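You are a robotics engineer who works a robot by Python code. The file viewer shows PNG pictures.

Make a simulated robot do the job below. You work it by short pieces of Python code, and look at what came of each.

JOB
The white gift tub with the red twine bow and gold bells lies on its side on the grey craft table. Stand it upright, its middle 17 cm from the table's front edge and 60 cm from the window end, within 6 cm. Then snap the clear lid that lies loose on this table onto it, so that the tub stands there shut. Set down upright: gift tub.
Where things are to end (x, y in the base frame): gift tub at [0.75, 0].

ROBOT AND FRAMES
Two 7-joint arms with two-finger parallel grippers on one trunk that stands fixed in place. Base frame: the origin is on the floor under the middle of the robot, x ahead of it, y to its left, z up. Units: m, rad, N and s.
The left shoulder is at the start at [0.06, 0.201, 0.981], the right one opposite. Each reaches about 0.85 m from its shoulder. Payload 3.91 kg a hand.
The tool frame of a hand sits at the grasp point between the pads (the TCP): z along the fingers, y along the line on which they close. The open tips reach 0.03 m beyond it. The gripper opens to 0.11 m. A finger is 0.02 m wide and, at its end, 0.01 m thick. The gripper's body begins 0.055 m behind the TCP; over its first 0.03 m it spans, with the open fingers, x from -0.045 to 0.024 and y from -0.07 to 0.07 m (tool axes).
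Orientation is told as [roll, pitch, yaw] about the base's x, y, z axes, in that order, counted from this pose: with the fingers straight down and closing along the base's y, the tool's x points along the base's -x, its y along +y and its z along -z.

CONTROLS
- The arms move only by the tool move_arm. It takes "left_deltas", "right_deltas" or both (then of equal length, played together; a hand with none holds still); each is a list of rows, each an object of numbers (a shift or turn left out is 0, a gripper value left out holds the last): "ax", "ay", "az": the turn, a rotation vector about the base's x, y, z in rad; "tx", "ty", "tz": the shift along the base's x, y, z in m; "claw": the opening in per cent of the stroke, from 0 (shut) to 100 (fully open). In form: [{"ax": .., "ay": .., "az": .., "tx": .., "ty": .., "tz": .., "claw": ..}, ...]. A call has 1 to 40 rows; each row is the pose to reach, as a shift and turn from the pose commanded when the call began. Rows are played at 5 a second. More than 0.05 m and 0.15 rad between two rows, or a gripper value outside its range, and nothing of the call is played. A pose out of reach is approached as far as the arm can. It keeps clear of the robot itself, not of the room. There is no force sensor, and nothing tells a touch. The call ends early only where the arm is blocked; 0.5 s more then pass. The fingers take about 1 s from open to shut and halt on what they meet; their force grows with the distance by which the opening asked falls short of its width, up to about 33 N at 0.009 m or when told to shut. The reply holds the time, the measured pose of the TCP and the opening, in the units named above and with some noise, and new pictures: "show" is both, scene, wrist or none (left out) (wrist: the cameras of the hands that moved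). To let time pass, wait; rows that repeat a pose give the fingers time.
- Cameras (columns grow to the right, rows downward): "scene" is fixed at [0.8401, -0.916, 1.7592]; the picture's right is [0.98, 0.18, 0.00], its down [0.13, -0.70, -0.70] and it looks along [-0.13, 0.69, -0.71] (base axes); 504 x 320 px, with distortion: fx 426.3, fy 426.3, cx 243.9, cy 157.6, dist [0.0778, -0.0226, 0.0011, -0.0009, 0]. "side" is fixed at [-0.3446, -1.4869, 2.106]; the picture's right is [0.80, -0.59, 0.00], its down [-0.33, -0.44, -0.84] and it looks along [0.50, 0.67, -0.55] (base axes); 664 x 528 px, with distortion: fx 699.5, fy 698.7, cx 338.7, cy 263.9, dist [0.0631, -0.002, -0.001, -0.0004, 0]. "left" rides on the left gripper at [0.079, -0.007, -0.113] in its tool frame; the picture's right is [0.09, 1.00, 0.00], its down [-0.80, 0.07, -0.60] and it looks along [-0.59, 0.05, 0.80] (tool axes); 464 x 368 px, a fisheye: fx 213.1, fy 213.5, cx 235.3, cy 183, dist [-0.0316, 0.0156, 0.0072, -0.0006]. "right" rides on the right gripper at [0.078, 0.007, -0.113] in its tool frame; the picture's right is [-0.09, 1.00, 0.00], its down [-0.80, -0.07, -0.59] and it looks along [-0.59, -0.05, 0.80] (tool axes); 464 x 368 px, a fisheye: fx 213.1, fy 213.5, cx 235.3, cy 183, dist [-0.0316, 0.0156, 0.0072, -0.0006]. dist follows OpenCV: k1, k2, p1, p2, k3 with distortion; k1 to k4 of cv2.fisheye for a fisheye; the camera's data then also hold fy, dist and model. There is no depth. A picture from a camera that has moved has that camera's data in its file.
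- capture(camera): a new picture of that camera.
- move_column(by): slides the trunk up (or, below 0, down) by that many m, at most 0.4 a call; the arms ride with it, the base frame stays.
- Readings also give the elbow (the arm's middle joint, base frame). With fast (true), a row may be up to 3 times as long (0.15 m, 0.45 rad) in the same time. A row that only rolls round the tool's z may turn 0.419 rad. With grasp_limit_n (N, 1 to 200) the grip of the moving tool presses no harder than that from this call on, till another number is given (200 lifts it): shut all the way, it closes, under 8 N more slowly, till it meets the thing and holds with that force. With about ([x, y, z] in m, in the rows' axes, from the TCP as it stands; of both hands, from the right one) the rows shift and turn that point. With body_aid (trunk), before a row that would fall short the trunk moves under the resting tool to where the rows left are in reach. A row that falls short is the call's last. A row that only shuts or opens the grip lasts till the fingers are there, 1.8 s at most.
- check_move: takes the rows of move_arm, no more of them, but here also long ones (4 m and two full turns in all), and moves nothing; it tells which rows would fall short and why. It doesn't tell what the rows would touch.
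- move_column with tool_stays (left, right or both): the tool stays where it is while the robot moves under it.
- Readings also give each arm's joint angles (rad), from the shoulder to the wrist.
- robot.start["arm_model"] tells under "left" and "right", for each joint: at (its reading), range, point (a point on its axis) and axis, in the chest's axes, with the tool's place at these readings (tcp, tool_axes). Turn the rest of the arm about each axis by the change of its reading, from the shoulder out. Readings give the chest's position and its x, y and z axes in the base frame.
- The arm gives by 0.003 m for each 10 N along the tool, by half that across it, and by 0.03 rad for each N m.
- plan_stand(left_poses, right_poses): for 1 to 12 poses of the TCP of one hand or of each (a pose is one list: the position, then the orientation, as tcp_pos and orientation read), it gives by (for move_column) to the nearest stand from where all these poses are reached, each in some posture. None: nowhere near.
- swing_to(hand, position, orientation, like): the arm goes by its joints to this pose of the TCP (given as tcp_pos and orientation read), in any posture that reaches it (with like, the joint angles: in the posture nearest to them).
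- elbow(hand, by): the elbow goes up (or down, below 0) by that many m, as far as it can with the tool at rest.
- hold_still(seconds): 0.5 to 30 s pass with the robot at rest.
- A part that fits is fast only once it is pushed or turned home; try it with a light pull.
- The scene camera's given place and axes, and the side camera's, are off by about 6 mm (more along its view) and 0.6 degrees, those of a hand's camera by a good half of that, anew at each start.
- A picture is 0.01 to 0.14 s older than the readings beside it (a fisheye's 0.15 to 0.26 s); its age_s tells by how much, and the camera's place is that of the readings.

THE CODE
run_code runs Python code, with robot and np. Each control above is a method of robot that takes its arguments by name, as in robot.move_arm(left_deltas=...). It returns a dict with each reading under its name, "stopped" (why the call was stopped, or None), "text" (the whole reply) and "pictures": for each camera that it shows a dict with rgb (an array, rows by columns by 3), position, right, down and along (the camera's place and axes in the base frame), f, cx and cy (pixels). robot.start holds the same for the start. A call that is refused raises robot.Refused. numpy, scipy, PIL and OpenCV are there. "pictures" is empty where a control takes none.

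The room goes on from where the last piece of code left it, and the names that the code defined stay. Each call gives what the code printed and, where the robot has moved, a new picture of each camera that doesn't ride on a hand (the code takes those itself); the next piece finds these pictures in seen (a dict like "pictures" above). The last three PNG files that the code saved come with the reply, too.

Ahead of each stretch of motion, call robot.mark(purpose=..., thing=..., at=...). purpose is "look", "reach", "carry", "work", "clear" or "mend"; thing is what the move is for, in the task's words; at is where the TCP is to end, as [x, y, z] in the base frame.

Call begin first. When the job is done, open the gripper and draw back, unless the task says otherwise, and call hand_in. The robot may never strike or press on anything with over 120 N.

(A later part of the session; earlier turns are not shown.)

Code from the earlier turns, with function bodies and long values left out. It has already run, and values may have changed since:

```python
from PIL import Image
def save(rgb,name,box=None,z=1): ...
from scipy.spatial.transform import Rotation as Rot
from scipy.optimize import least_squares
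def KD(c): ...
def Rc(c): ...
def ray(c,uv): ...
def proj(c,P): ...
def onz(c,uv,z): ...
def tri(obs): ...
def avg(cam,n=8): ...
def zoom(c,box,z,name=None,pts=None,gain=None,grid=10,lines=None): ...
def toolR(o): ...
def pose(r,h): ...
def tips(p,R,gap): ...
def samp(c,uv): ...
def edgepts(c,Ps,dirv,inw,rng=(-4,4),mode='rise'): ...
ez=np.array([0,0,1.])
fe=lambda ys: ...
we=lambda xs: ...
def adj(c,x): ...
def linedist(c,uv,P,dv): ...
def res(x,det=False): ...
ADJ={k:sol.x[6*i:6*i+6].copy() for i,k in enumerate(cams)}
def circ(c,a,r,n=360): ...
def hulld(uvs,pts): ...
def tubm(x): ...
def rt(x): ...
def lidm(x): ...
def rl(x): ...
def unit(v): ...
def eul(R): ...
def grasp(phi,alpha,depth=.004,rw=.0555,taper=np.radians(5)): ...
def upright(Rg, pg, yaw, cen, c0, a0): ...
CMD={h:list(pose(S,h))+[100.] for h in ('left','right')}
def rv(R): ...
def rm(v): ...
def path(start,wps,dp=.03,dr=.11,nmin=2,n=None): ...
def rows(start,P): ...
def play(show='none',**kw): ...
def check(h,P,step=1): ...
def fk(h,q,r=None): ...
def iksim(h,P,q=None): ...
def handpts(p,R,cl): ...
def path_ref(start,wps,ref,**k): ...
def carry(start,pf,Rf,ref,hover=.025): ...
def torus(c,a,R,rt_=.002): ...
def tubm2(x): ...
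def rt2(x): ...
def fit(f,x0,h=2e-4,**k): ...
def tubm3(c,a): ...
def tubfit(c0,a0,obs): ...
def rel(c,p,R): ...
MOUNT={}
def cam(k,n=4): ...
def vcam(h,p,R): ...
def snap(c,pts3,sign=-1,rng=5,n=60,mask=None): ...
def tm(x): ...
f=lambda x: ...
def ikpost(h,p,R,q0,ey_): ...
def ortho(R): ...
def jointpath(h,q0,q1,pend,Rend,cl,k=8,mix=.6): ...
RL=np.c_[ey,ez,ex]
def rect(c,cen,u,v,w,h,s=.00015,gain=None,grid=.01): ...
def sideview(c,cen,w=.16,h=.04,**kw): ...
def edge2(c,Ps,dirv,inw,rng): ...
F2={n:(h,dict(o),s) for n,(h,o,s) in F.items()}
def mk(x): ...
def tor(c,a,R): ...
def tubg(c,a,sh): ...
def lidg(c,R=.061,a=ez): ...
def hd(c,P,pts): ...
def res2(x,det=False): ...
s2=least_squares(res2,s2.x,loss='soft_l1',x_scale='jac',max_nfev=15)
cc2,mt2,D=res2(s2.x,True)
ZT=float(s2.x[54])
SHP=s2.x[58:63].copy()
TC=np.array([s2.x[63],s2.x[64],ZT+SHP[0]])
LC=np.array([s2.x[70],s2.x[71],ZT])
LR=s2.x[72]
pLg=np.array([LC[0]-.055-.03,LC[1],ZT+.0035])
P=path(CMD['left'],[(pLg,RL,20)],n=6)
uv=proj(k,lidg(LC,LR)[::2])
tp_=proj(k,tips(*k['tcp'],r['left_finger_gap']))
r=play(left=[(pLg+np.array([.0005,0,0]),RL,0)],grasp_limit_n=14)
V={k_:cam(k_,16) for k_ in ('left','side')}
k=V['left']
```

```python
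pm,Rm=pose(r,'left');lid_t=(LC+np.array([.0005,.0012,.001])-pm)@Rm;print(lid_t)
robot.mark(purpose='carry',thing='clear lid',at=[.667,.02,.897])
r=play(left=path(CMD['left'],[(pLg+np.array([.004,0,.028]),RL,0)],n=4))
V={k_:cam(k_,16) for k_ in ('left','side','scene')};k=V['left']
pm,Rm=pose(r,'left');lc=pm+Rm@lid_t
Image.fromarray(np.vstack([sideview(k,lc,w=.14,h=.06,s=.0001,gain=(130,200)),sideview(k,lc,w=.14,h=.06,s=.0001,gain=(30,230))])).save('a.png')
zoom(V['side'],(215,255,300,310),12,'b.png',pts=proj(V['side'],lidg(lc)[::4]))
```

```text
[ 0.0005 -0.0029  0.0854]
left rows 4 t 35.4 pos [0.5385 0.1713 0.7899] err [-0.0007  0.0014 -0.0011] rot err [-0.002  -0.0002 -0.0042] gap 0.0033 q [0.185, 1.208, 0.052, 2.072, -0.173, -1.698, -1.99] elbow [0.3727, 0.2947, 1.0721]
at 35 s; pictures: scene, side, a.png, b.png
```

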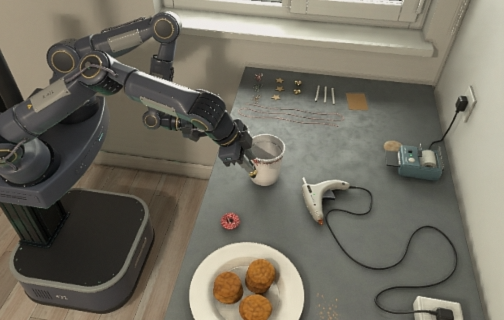

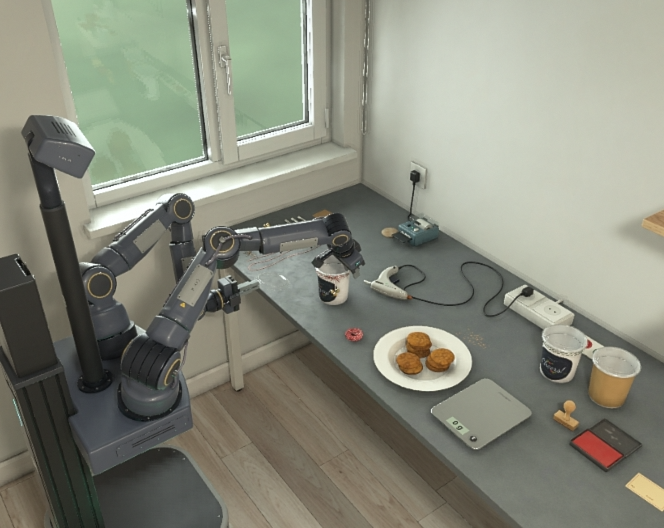

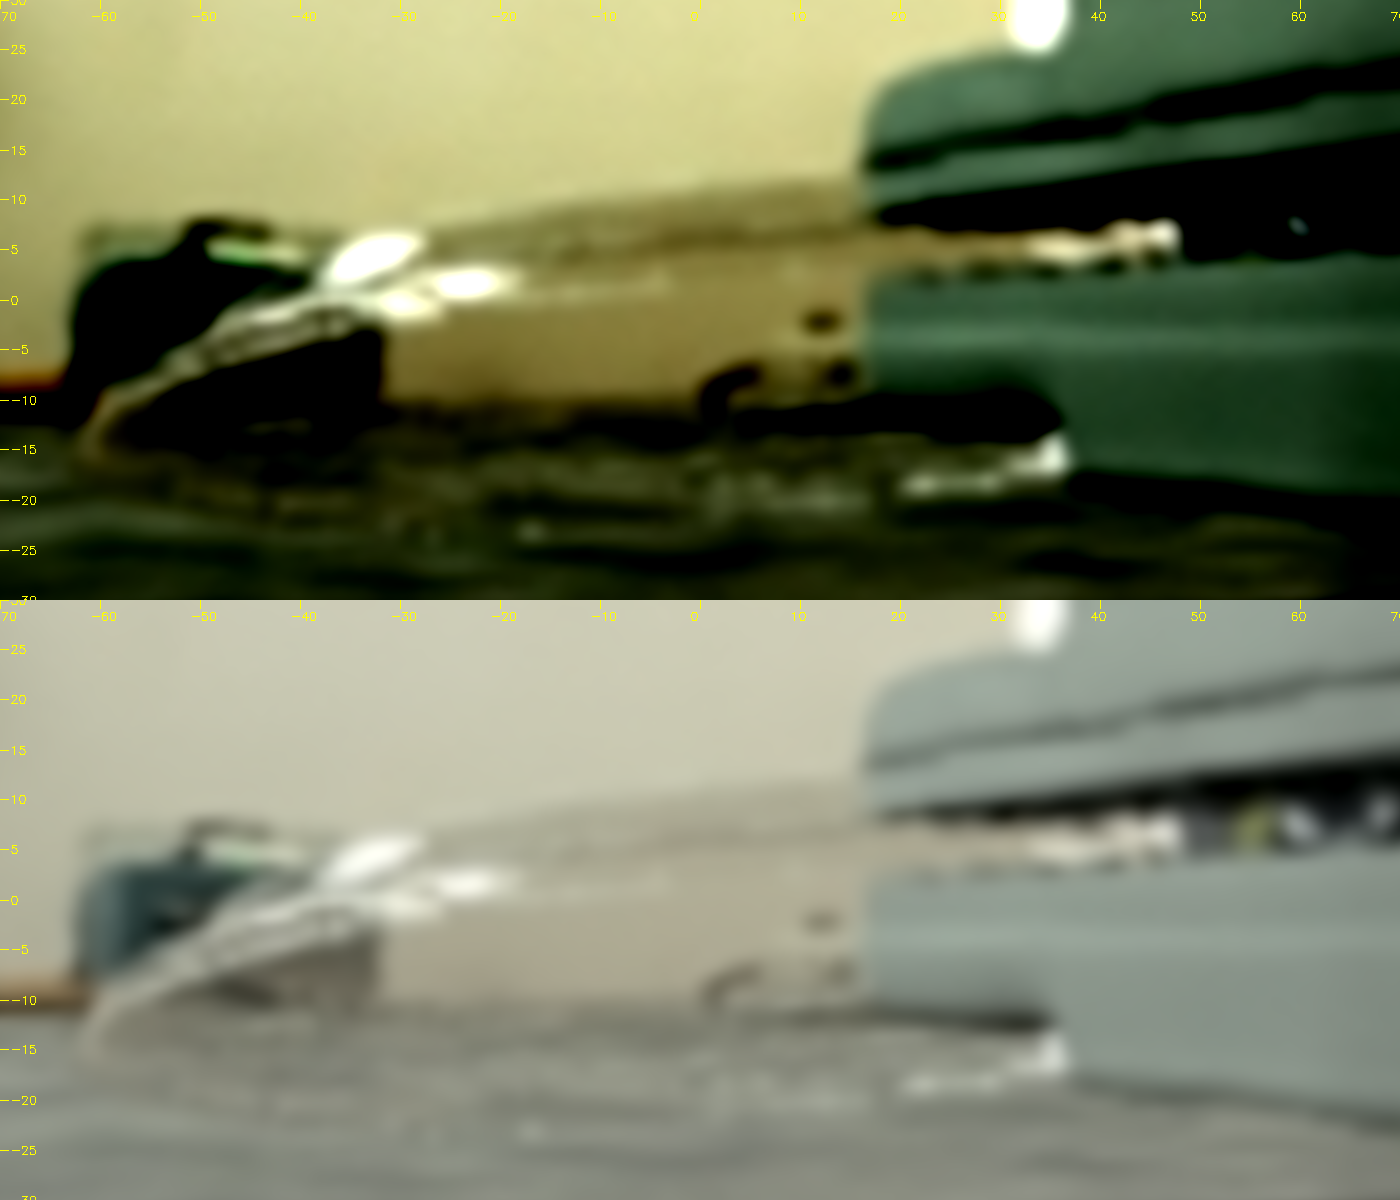

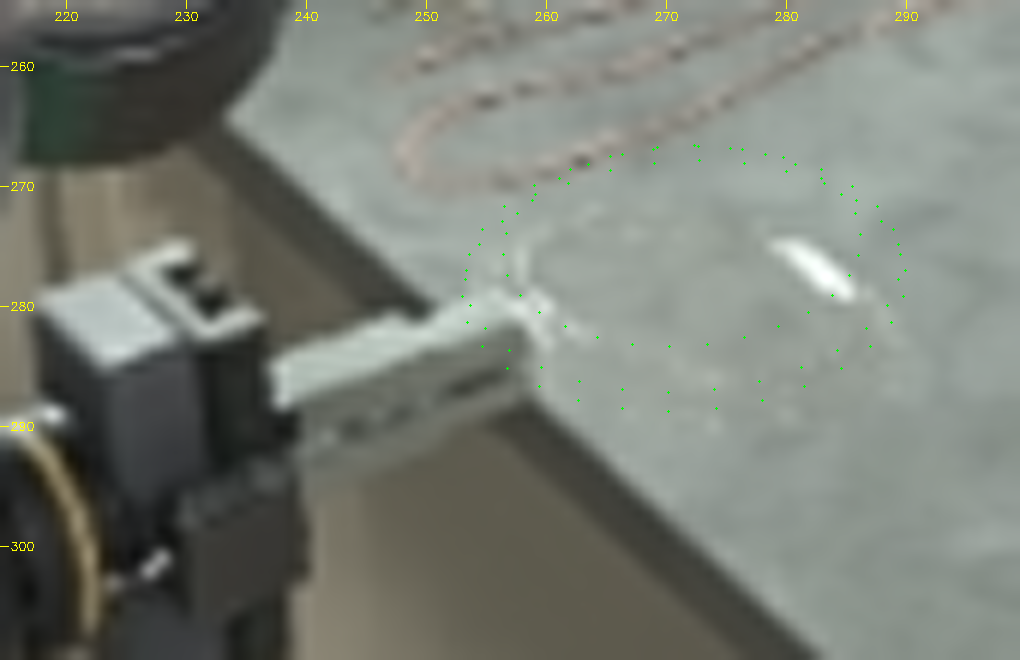

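```python
pD=np.array([pLg[0]-.021,LC[1],ZT+.0035])
robot.mark(purpose='mend',thing='clear lid',at=[float(v) for v in pD])
P=path(CMD['left'],[(pLg+np.array([-.003,0,.003]),RL,0),(pD,RL,0)],n=8)
r=play(left=P+[(pD,RL,25)])
V={k_:cam(k_,16) for k_ in ('left','side','scene')};k=V['left']
lc=LC+np.array([-.021,0,0])
Image.fromarray(np.vstack([sideview(k,lc,w=.14,h=.044,s=.0001,gain=(130,200)),sideview(k,lc,w=.14,h=.044,s=.0001,gain=(30,230))])).save('a.png')
zoom(V['side'],(205,260,300,315),12,'b.png',pts=proj(V['side'],np.vstack([circ(lc,ez,.061,40),circ(lc+ez*.0115,ez,.045,40)])))
```

```text
left rows 9 t 37.7 pos [0.5131 0.171  0.7636] err [-0.0011  0.0011  0.0006] rot err [-0.004  -0.0072 -0.0042] gap 0.0278 q [0.213, 1.304, 0.024, 2.087, -0.218, -1.813, -1.995] elbow [0.3752, 0.2946, 1.0421]
at 38 s; pictures: scene, side, a.png, b.png
```

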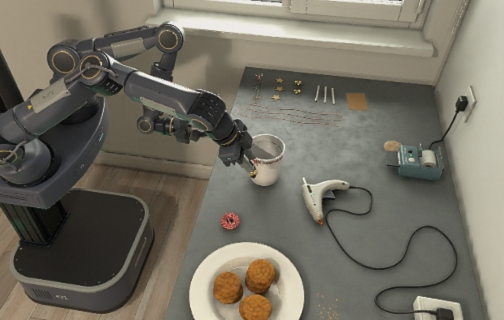

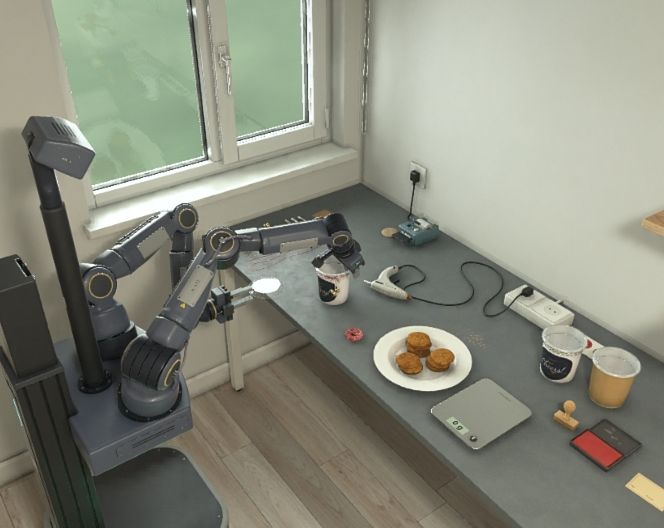

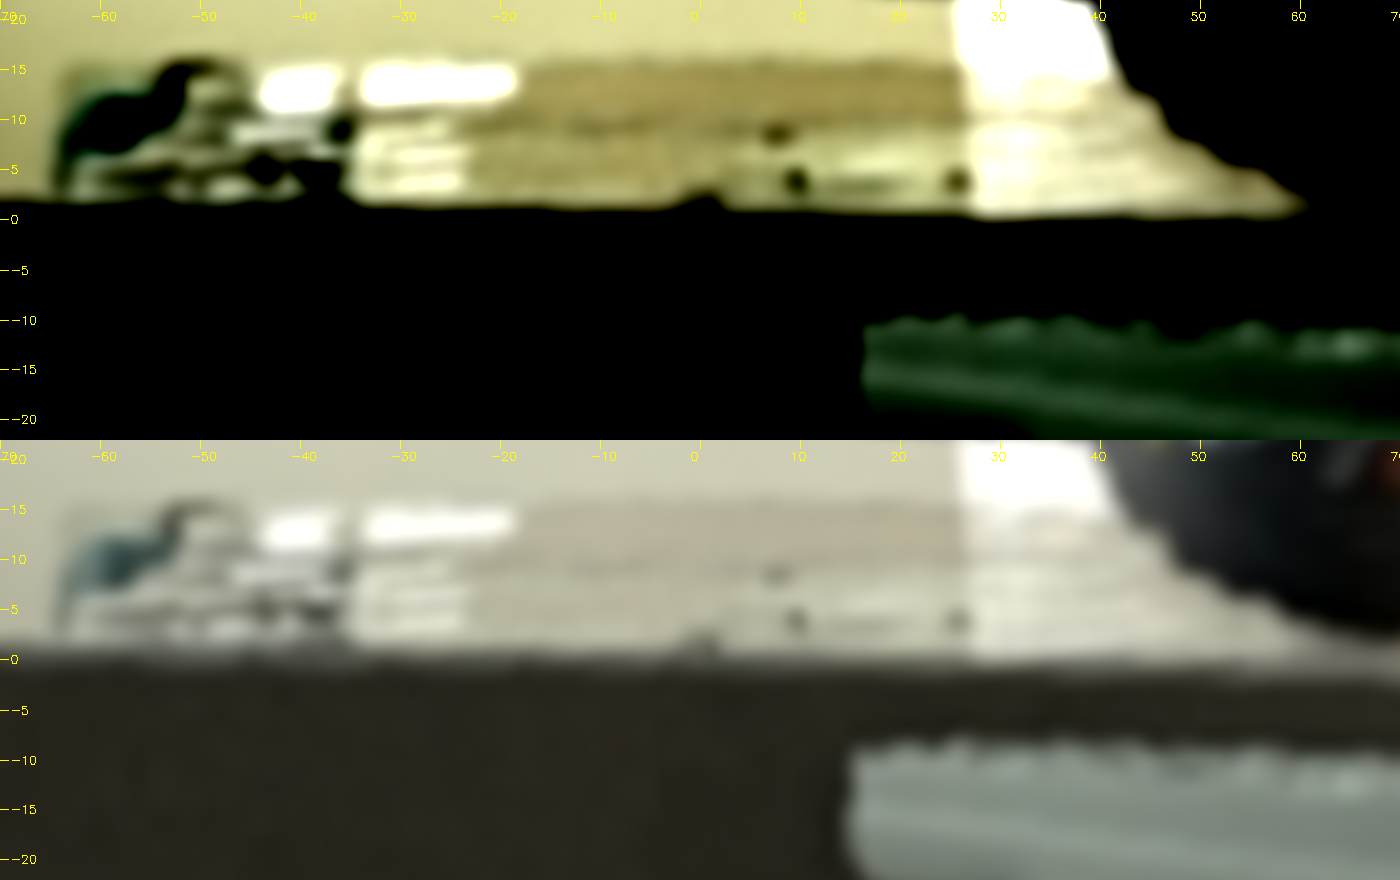

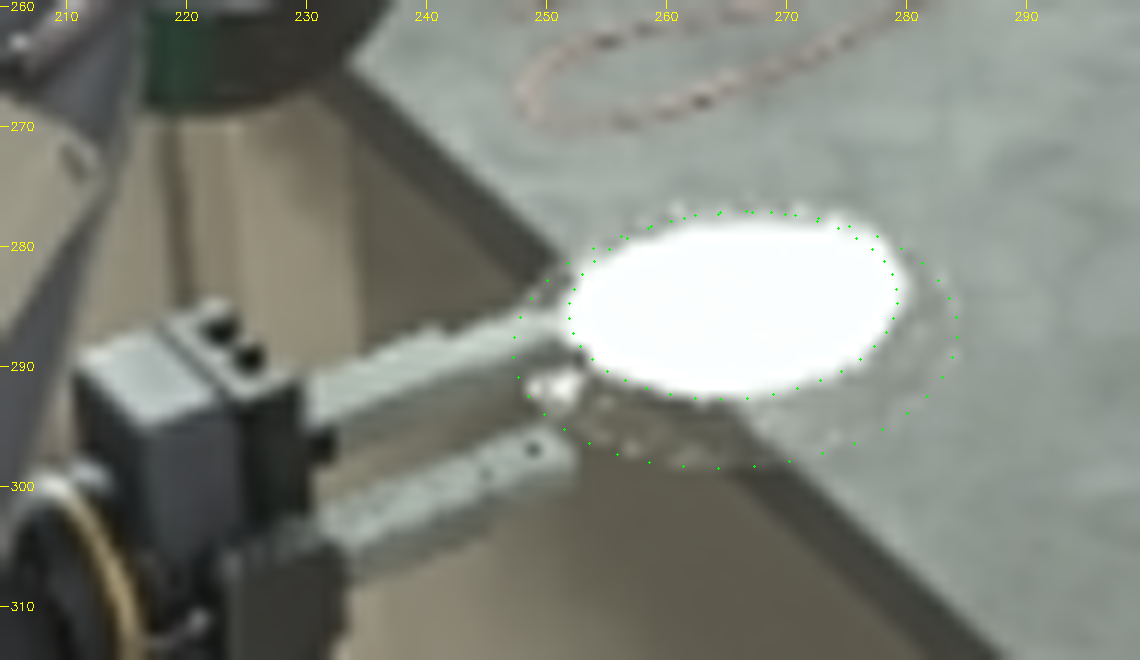

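```python
pG=np.array([.5465,.1712,ZT+.0065])
robot.mark(purpose='reach',thing='clear lid',at=[float(v) for v in pG])
r=play(left=path(CMD['left'],[(pG,RL,22)],n=5)+[(pG,RL,0)],grasp_limit_n=10)
V={k_:cam(k_,16) for k_ in ('left','side')};k=V['left']
lc=np.array([.599,.1722,ZT])
Image.fromarray(np.vstack([sideview(k,lc,w=.14,h=.044,s=.0001,gain=(130,200)),sideview(k,lc,w=.14,h=.044,s=.0001,gain=(30,230))])).save('a.png')
zoom(V['side'],(205,260,300,315),12,'b.png',pts=proj(V['side'],np.vstack([circ(lc,ez,.061,40),circ(lc+ez*.0115,ez,.045,40)])))
```

```text
left rows 6 t 40.7 pos [0.5445 0.1724 0.7675] err [-0.002   0.0012  0.0015] rot err [-0.002  -0.0042 -0.0022] gap 0.0106 q [0.195, 1.272, 0.035, 2.005, -0.192, -1.703, -1.977] elbow [0.375, 0.2957, 1.0491]
at 41 s; pictures: scene, side, a.png, b.png
```

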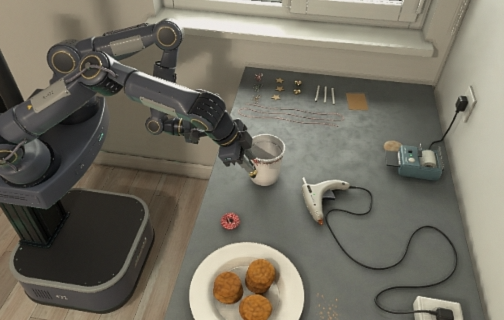

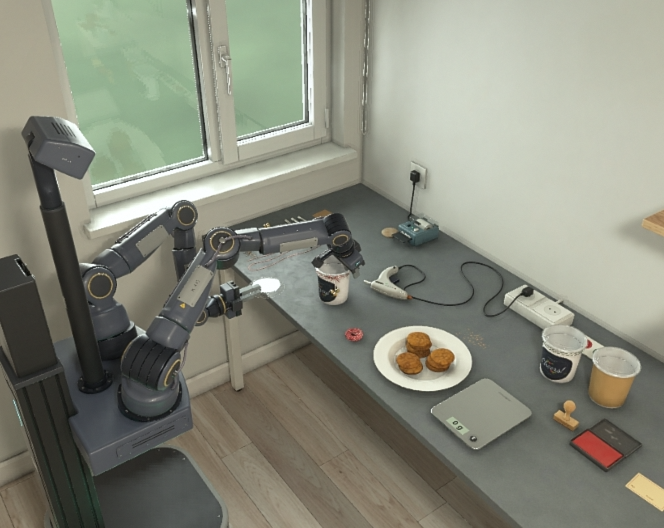

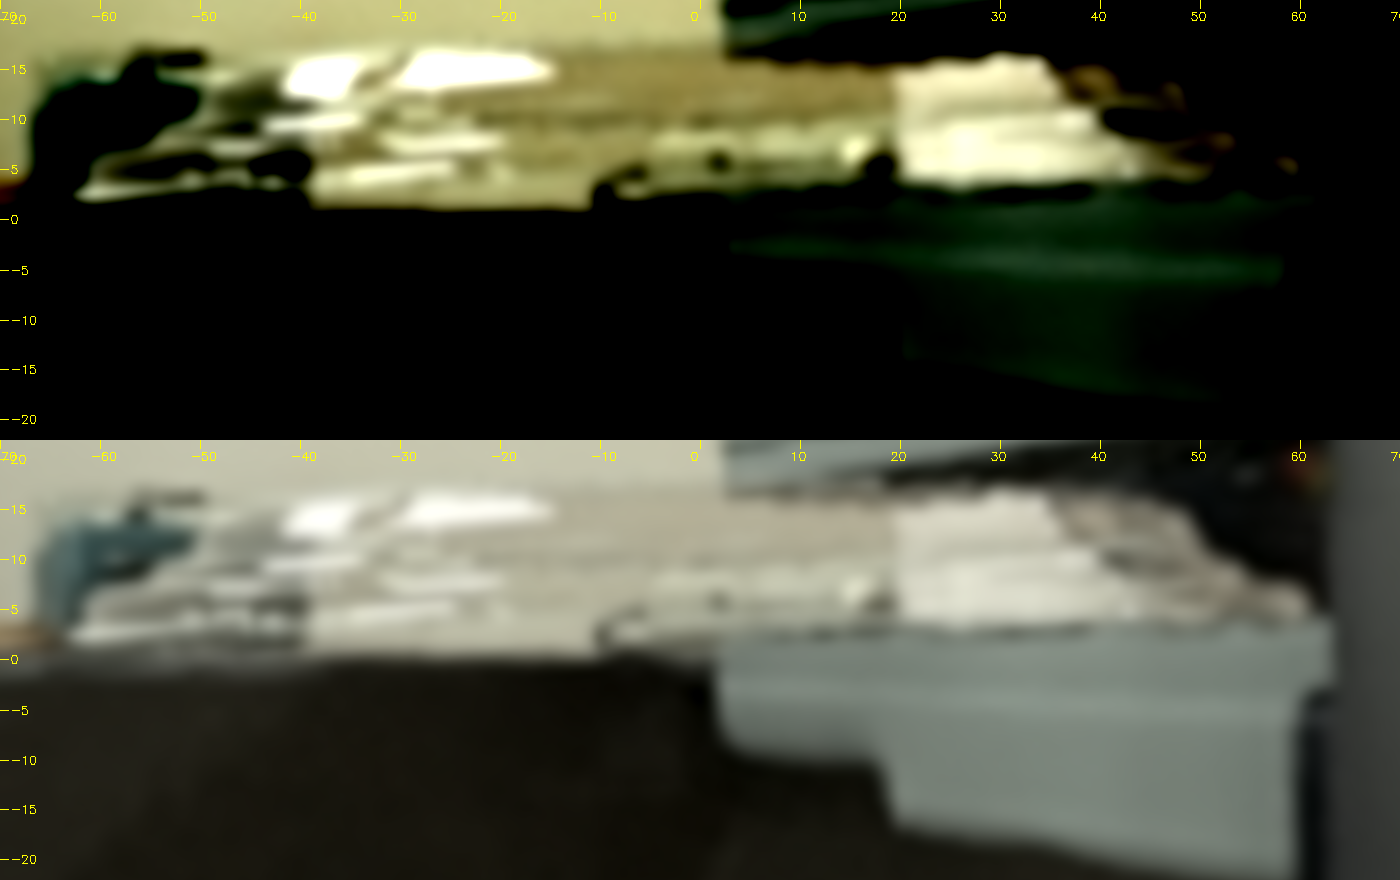

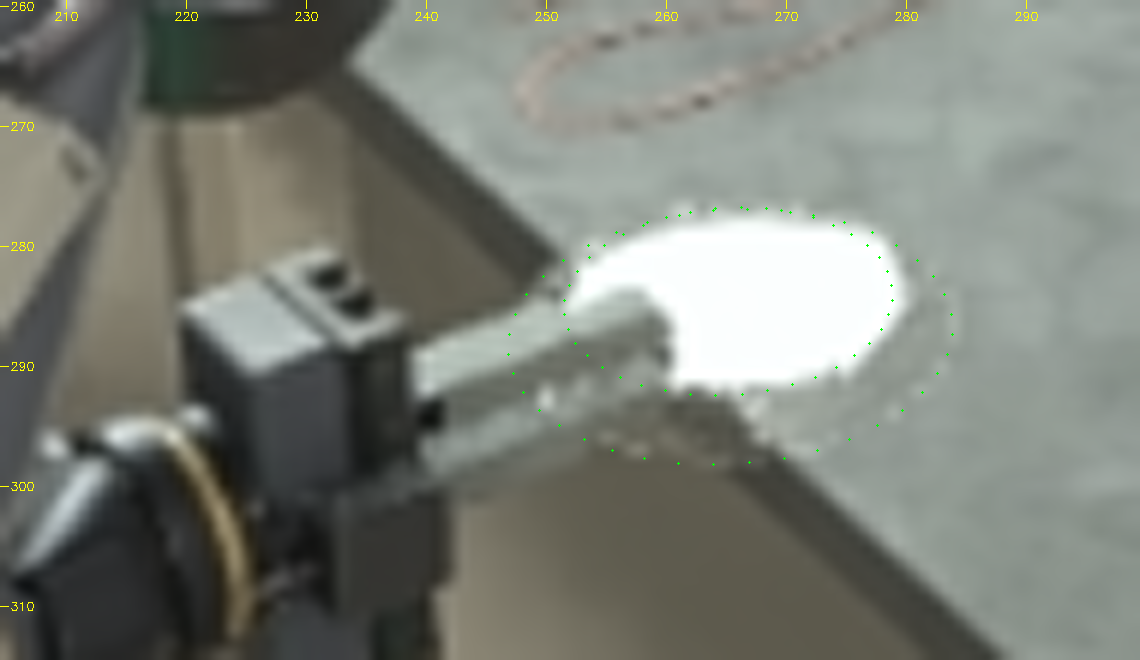

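```python
robot.mark(purpose='carry',thing='clear lid',at=[.70,.012,.90])
r=play(left=path(CMD['left'],[(pG+np.array([.006,0,.055]),RL,0)],n=6))
V={k_:cam(k_,16) for k_ in ('left','side','scene')};k=V['left']
pm,Rm=pose(r,'left');lc=pm+np.array([.054,0,-.015])
Image.fromarray(np.vstack([sideview(k,lc,w=.14,h=.06,s=.0001,gain=(130,200)),sideview(k,lc,w=.14,h=.06,s=.0001,gain=(30,230))])).save('a.png')
zoom(V['side'],(215,250,300,305),12,'b.png')
```

```text
left rows 6 t 42.3 pos [0.5505 0.171  0.8214] err [-0.002  -0.0002  0.0004] rot err [-0.003   0.0008 -0.0022] gap 0.0072 q [0.169, 1.108, 0.08, 2.091, -0.138, -1.618, -1.997] elbow [0.3556, 0.3007, 1.1075]
at 42 s; pictures: scene, side, a.png, b.png
```

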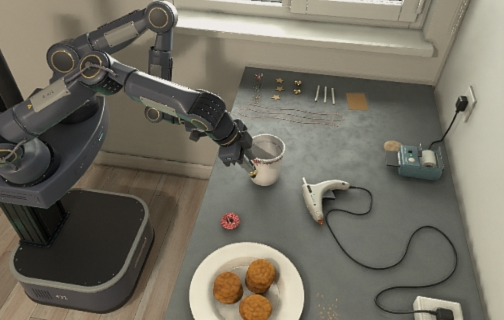

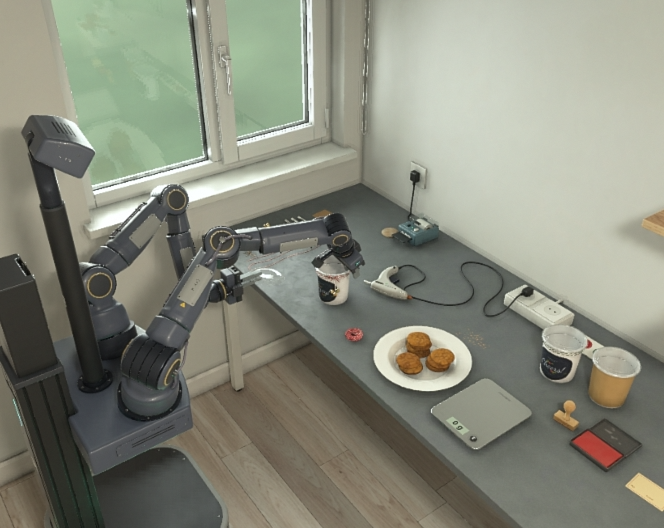

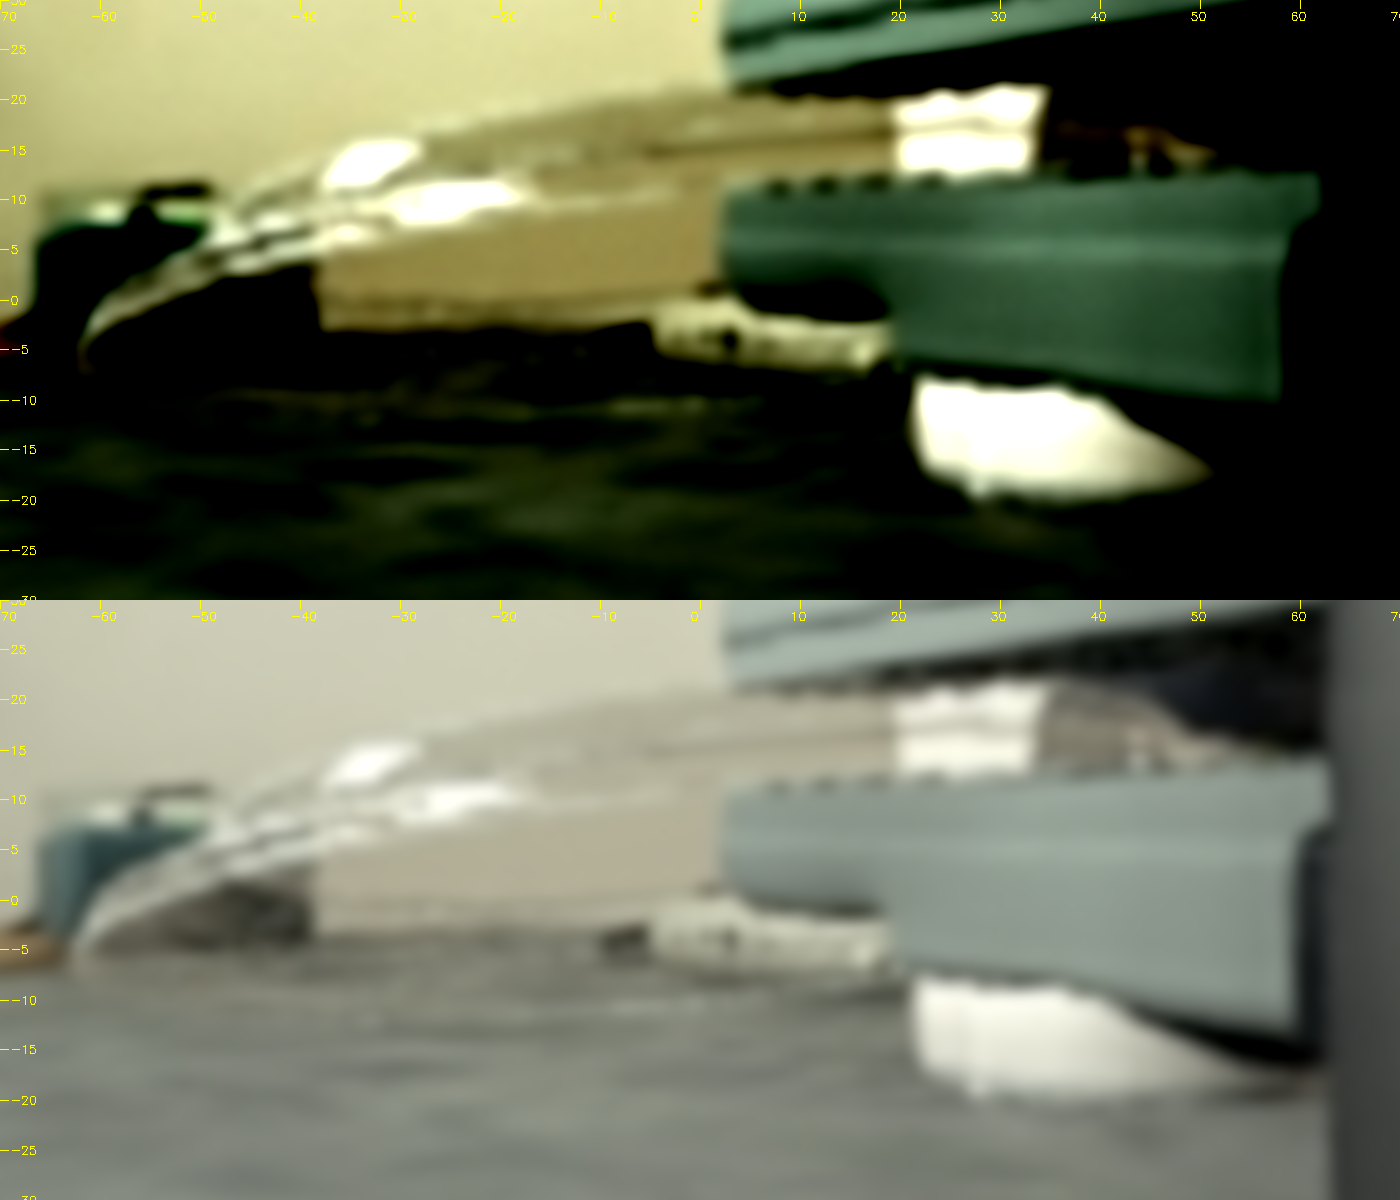

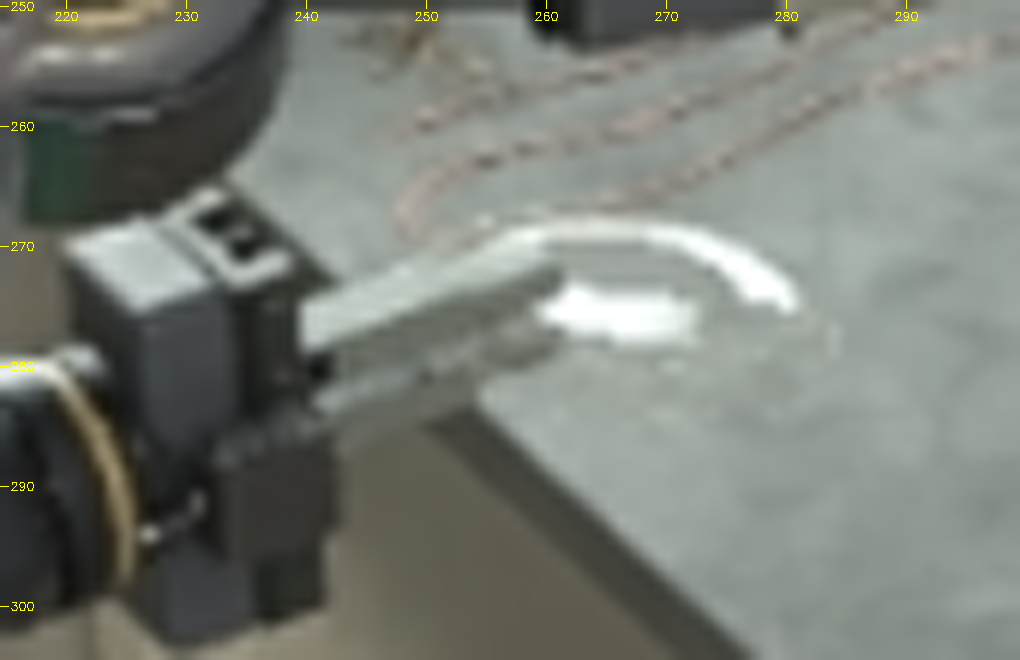

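```python
V5=V;k=V5['left']
def sv2px(c,cen,xy):
    u=unit(np.cross(cen-c['position'],ez));xy=np.array(xy)/1000;return proj(c,cen+xy[:,:1]*u+xy[:,1:]*ez)
ring_px=sv2px(k,lc,[(-62,-6),(-57,-2.6),(-50,1.5),(-40,5),(-25,8.3),(-10,10.3),(-50,-9.3),(-35,-11),(-20,-11.3),(-5,-10.8)])
dome_px=sv2px(k,lc,[(-45,9.8),(-35,15),(-20,18.3),(-5,20.5)])
RING_L,DOME_L=ring_px,dome_px
def lidpose_t(x): return np.array(x[:3]),unit([x[3],1,x[4]])
def lidrings(c,a): return circ(c,a,.0605,180),circ(c+a*.0055,a,.0595,180),circ(c+a*.0113,a,.047,180)
def f(x):
    c_,a_=lidpose_t(x);R3=lidrings(pm+Rm@c_,Rm@a_)
    near=c_+.0605*unit(np.cross(np.cross(a_,[0,0,-1]),a_))
    return np.r_[hd(k,R3[0],ring_px),hd(k,R3[2],dome_px),(near[1]+.0036)/.001,(near[2]+.0065)/.003]
s=least_squares(f,[0,-.017,.053,0,.24]);print(s.x,np.round(s.fun,1));lid_c,lid_a=lidpose_t(s.x);print('tilt',np.degrees(np.arctan(s.x[3:])))
R3=np.vstack([q[::3] for q in lidrings(pm+Rm@lid_c,Rm@lid_a)])
Image.fromarray(np.hstack([zoom(k,(205,55,265,215),7,gain=(60,220)),zoom(k,(205,55,265,215),7,gain=(60,220),pts=proj(k,R3))])).save('a.png')
zoom(V['side'],(235,255,295,295),16,'b.png',pts=proj(V['side'],R3))
def lidplace(yaw,tilt,margin,lift,side=0):
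    d=np.array([np.cos(yaw),np.sin(yaw),0]);l=np.cross(ez,d);a_=np.cos(tilt)*ez+np.sin(tilt)*d
    R0=np.c_[l,ez,d];R=Rot.align_vectors([a_],[R0@lid_a])[0].as_matrix()@R0
    fwd=np.cos(tilt)*d-np.sin(tilt)*ez
    far=TC+d*(.0585+margin)+l*side+ez*(lift-.0045)     # inner bottom edge of the skirt, far side
    c_=far-fwd*.0595
    return c_-R@lid_c,R
YAW=np.radians(-20);TILT=np.radians(12)
pH,RH=lidplace(YAW,TILT,.002,.014);print(pH,RH.T)
P=path(CMD['left'],[(np.array([.585,.145,.895]),rm(rv(RH@RL.T)*.3)@RL,0),(np.array([.645,.075,.925]),rm(rv(RH@RL.T)*.75)@RL,0),(pH,RH,0)],dp=.02)
for w in P[::2]:
    Lp=np.vstack(lidrings(w[0]+w[1]@lid_c,w[1]@lid_a));H=np.vstack([handpts(w[0],w[1],7),Lp])
    dt=np.hypot(np.maximum(np.hypot(*(H-TC)[:,:2].T)-.06,0),np.maximum(H[:,2]-TC[2],0)).min()
    db=np.hypot(np.maximum(.58-H[:,0],0),np.maximum(H[:,2]-ZT,0)).min()
    dr=np.linalg.norm(H[:,None]-handpts(*CMD['right'])[None],axis=2).min()
    print(np.round(w[0],3),'tub %.3f table %.3f right %.3f'%(dt,db,dr))
print(len(P),check('left',P))
```

```text
[-0.0019 -0.0175  0.0527 -0.011   0.2395] [-0.7  1.6  0.4 -0.4 -0.7 -0.4  1.   0.3 -0.1 -0.5 -0.3 -0.5  0.3  0.5  0.2  0.1]
tilt [-0.63   13.4709]
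[0.7029 0.0181 0.9233] [[ 0.34    0.9404 -0.0105]
 [-0.0206  0.0186  0.9996]
 [ 0.9402 -0.3397  0.0257]]
[0.553 0.171 0.825] tub 0.103 table 0.033 right 0.268
[0.561 0.166 0.851] tub 0.093 table 0.061 right 0.248
[0.576 0.153 0.884] tub 0.072 table 0.078 right 0.218
[0.594 0.135 0.903] tub 0.044 table 0.082 right 0.188
[0.618 0.107 0.918] tub 0.008 table 0.088 right 0.150
[0.643 0.077 0.925] tub 0.010 table 0.094 right 0.112
[0.668 0.051 0.925] tub 0.010 table 0.093 right 0.082
[0.693 0.027 0.924] tub 0.010 table 0.092 right 0.060
[0.703 0.018 0.923] tub 0.009 table 0.091 right 0.054
17 every row is in reach
at 42 s; pictures: scene, side, a.png, b.png
```

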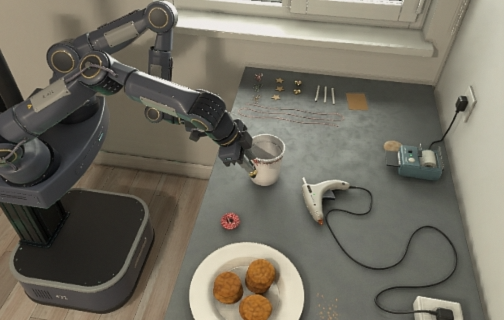

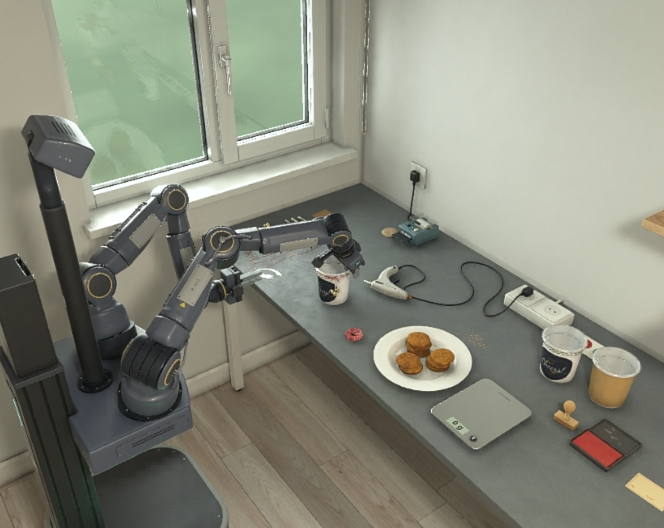

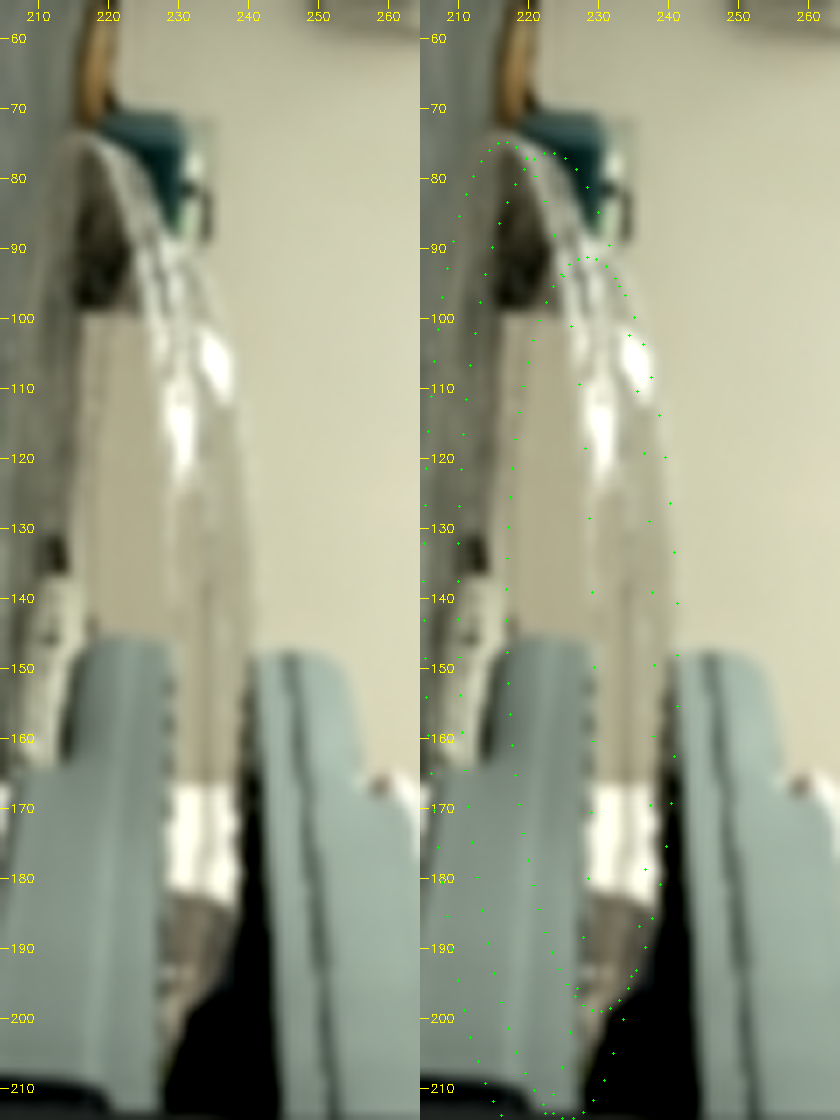

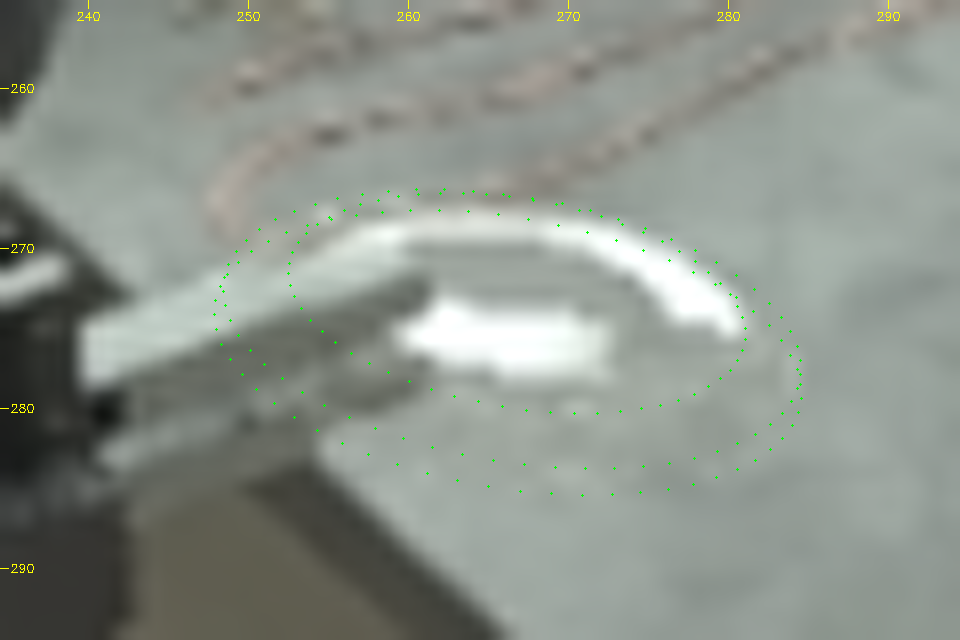

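```python
P=path(CMD['left'],[(np.array([.578,.152,.905]),rm(rv(RH@RL.T)*.3)@RL,0),(np.array([.64,.082,.942]),rm(rv(RH@RL.T)*.75)@RL,0),(pH,RH,0)],dp=.02)
assert check('left',P)=='every row is in reach'
r=play(left=P+[P[-1]])
def views(n=12): return {k_:cam(k_,n) for k_ in ('left','right','side','scene')}
def show(V,lidp=None,tubc=None):
    tubc=TC if tubc is None else tubc
    T=np.vstack([circ(tubc-ez*.002,ez,.0585,60),circ(tubc-ez*.001,ez,.0531,60)]);Ls=[]
    def L(c):
        o=[(proj(c,T),(255,0,0))]
        if lidp is not None:o.append((proj(c,np.vstack([q[::3] for q in lidrings(*lidp)])),(0,255,0)))
        return o
    uv=proj(V['right'],T);x0,y0=np.maximum(uv.min(0)-18,0).astype(int);x1,y1=(uv.max(0)+[30,15]).astype(int);b=(x0,y0,min(x1,464),y1)
    Image.fromarray(np.hstack([zoom(V['right'],b,7),zoom(V['right'],b,7,lines=L(V['right']))])).save('a.png')
    uv=proj(V['left'],T);x0,y0=np.maximum(uv.min(0)-[18,12],0).astype(int);x1,y1=(uv.max(0)+[50,8]).astype(int);b=(x0,y0,x1,y1)
    Image.fromarray(np.hstack([zoom(V['left'],b,7),zoom(V['left'],b,7,lines=L(V['left']))])).save('b.png')
    Image.fromarray(np.vstack([np.hstack([zoom(V[q],b,10),zoom(V[q],b,10,lines=L(V[q]))]) for q,b in (('scene',(235,118,300,170)),('side',(300,240,365,285)))])).save('c.png')
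V=views();pm,Rm=pose(r,'left');show(V,(pm+Rm@lid_c,Rm@lid_a))
```

```text
left rows 19 t 46.3 pos [0.7033 0.0172 0.9238] err [ 0.0004 -0.0009  0.0005] rot err [ 0.0019  0.0009 -0.0022] gap 0.0072 q [-0.056, 1.054, 0.195, 1.55, -0.211, -0.911, -1.95] elbow [0.352, 0.2428, 1.1434]
at 46 s; pictures: scene, side, a.png, b.png, c.png
```

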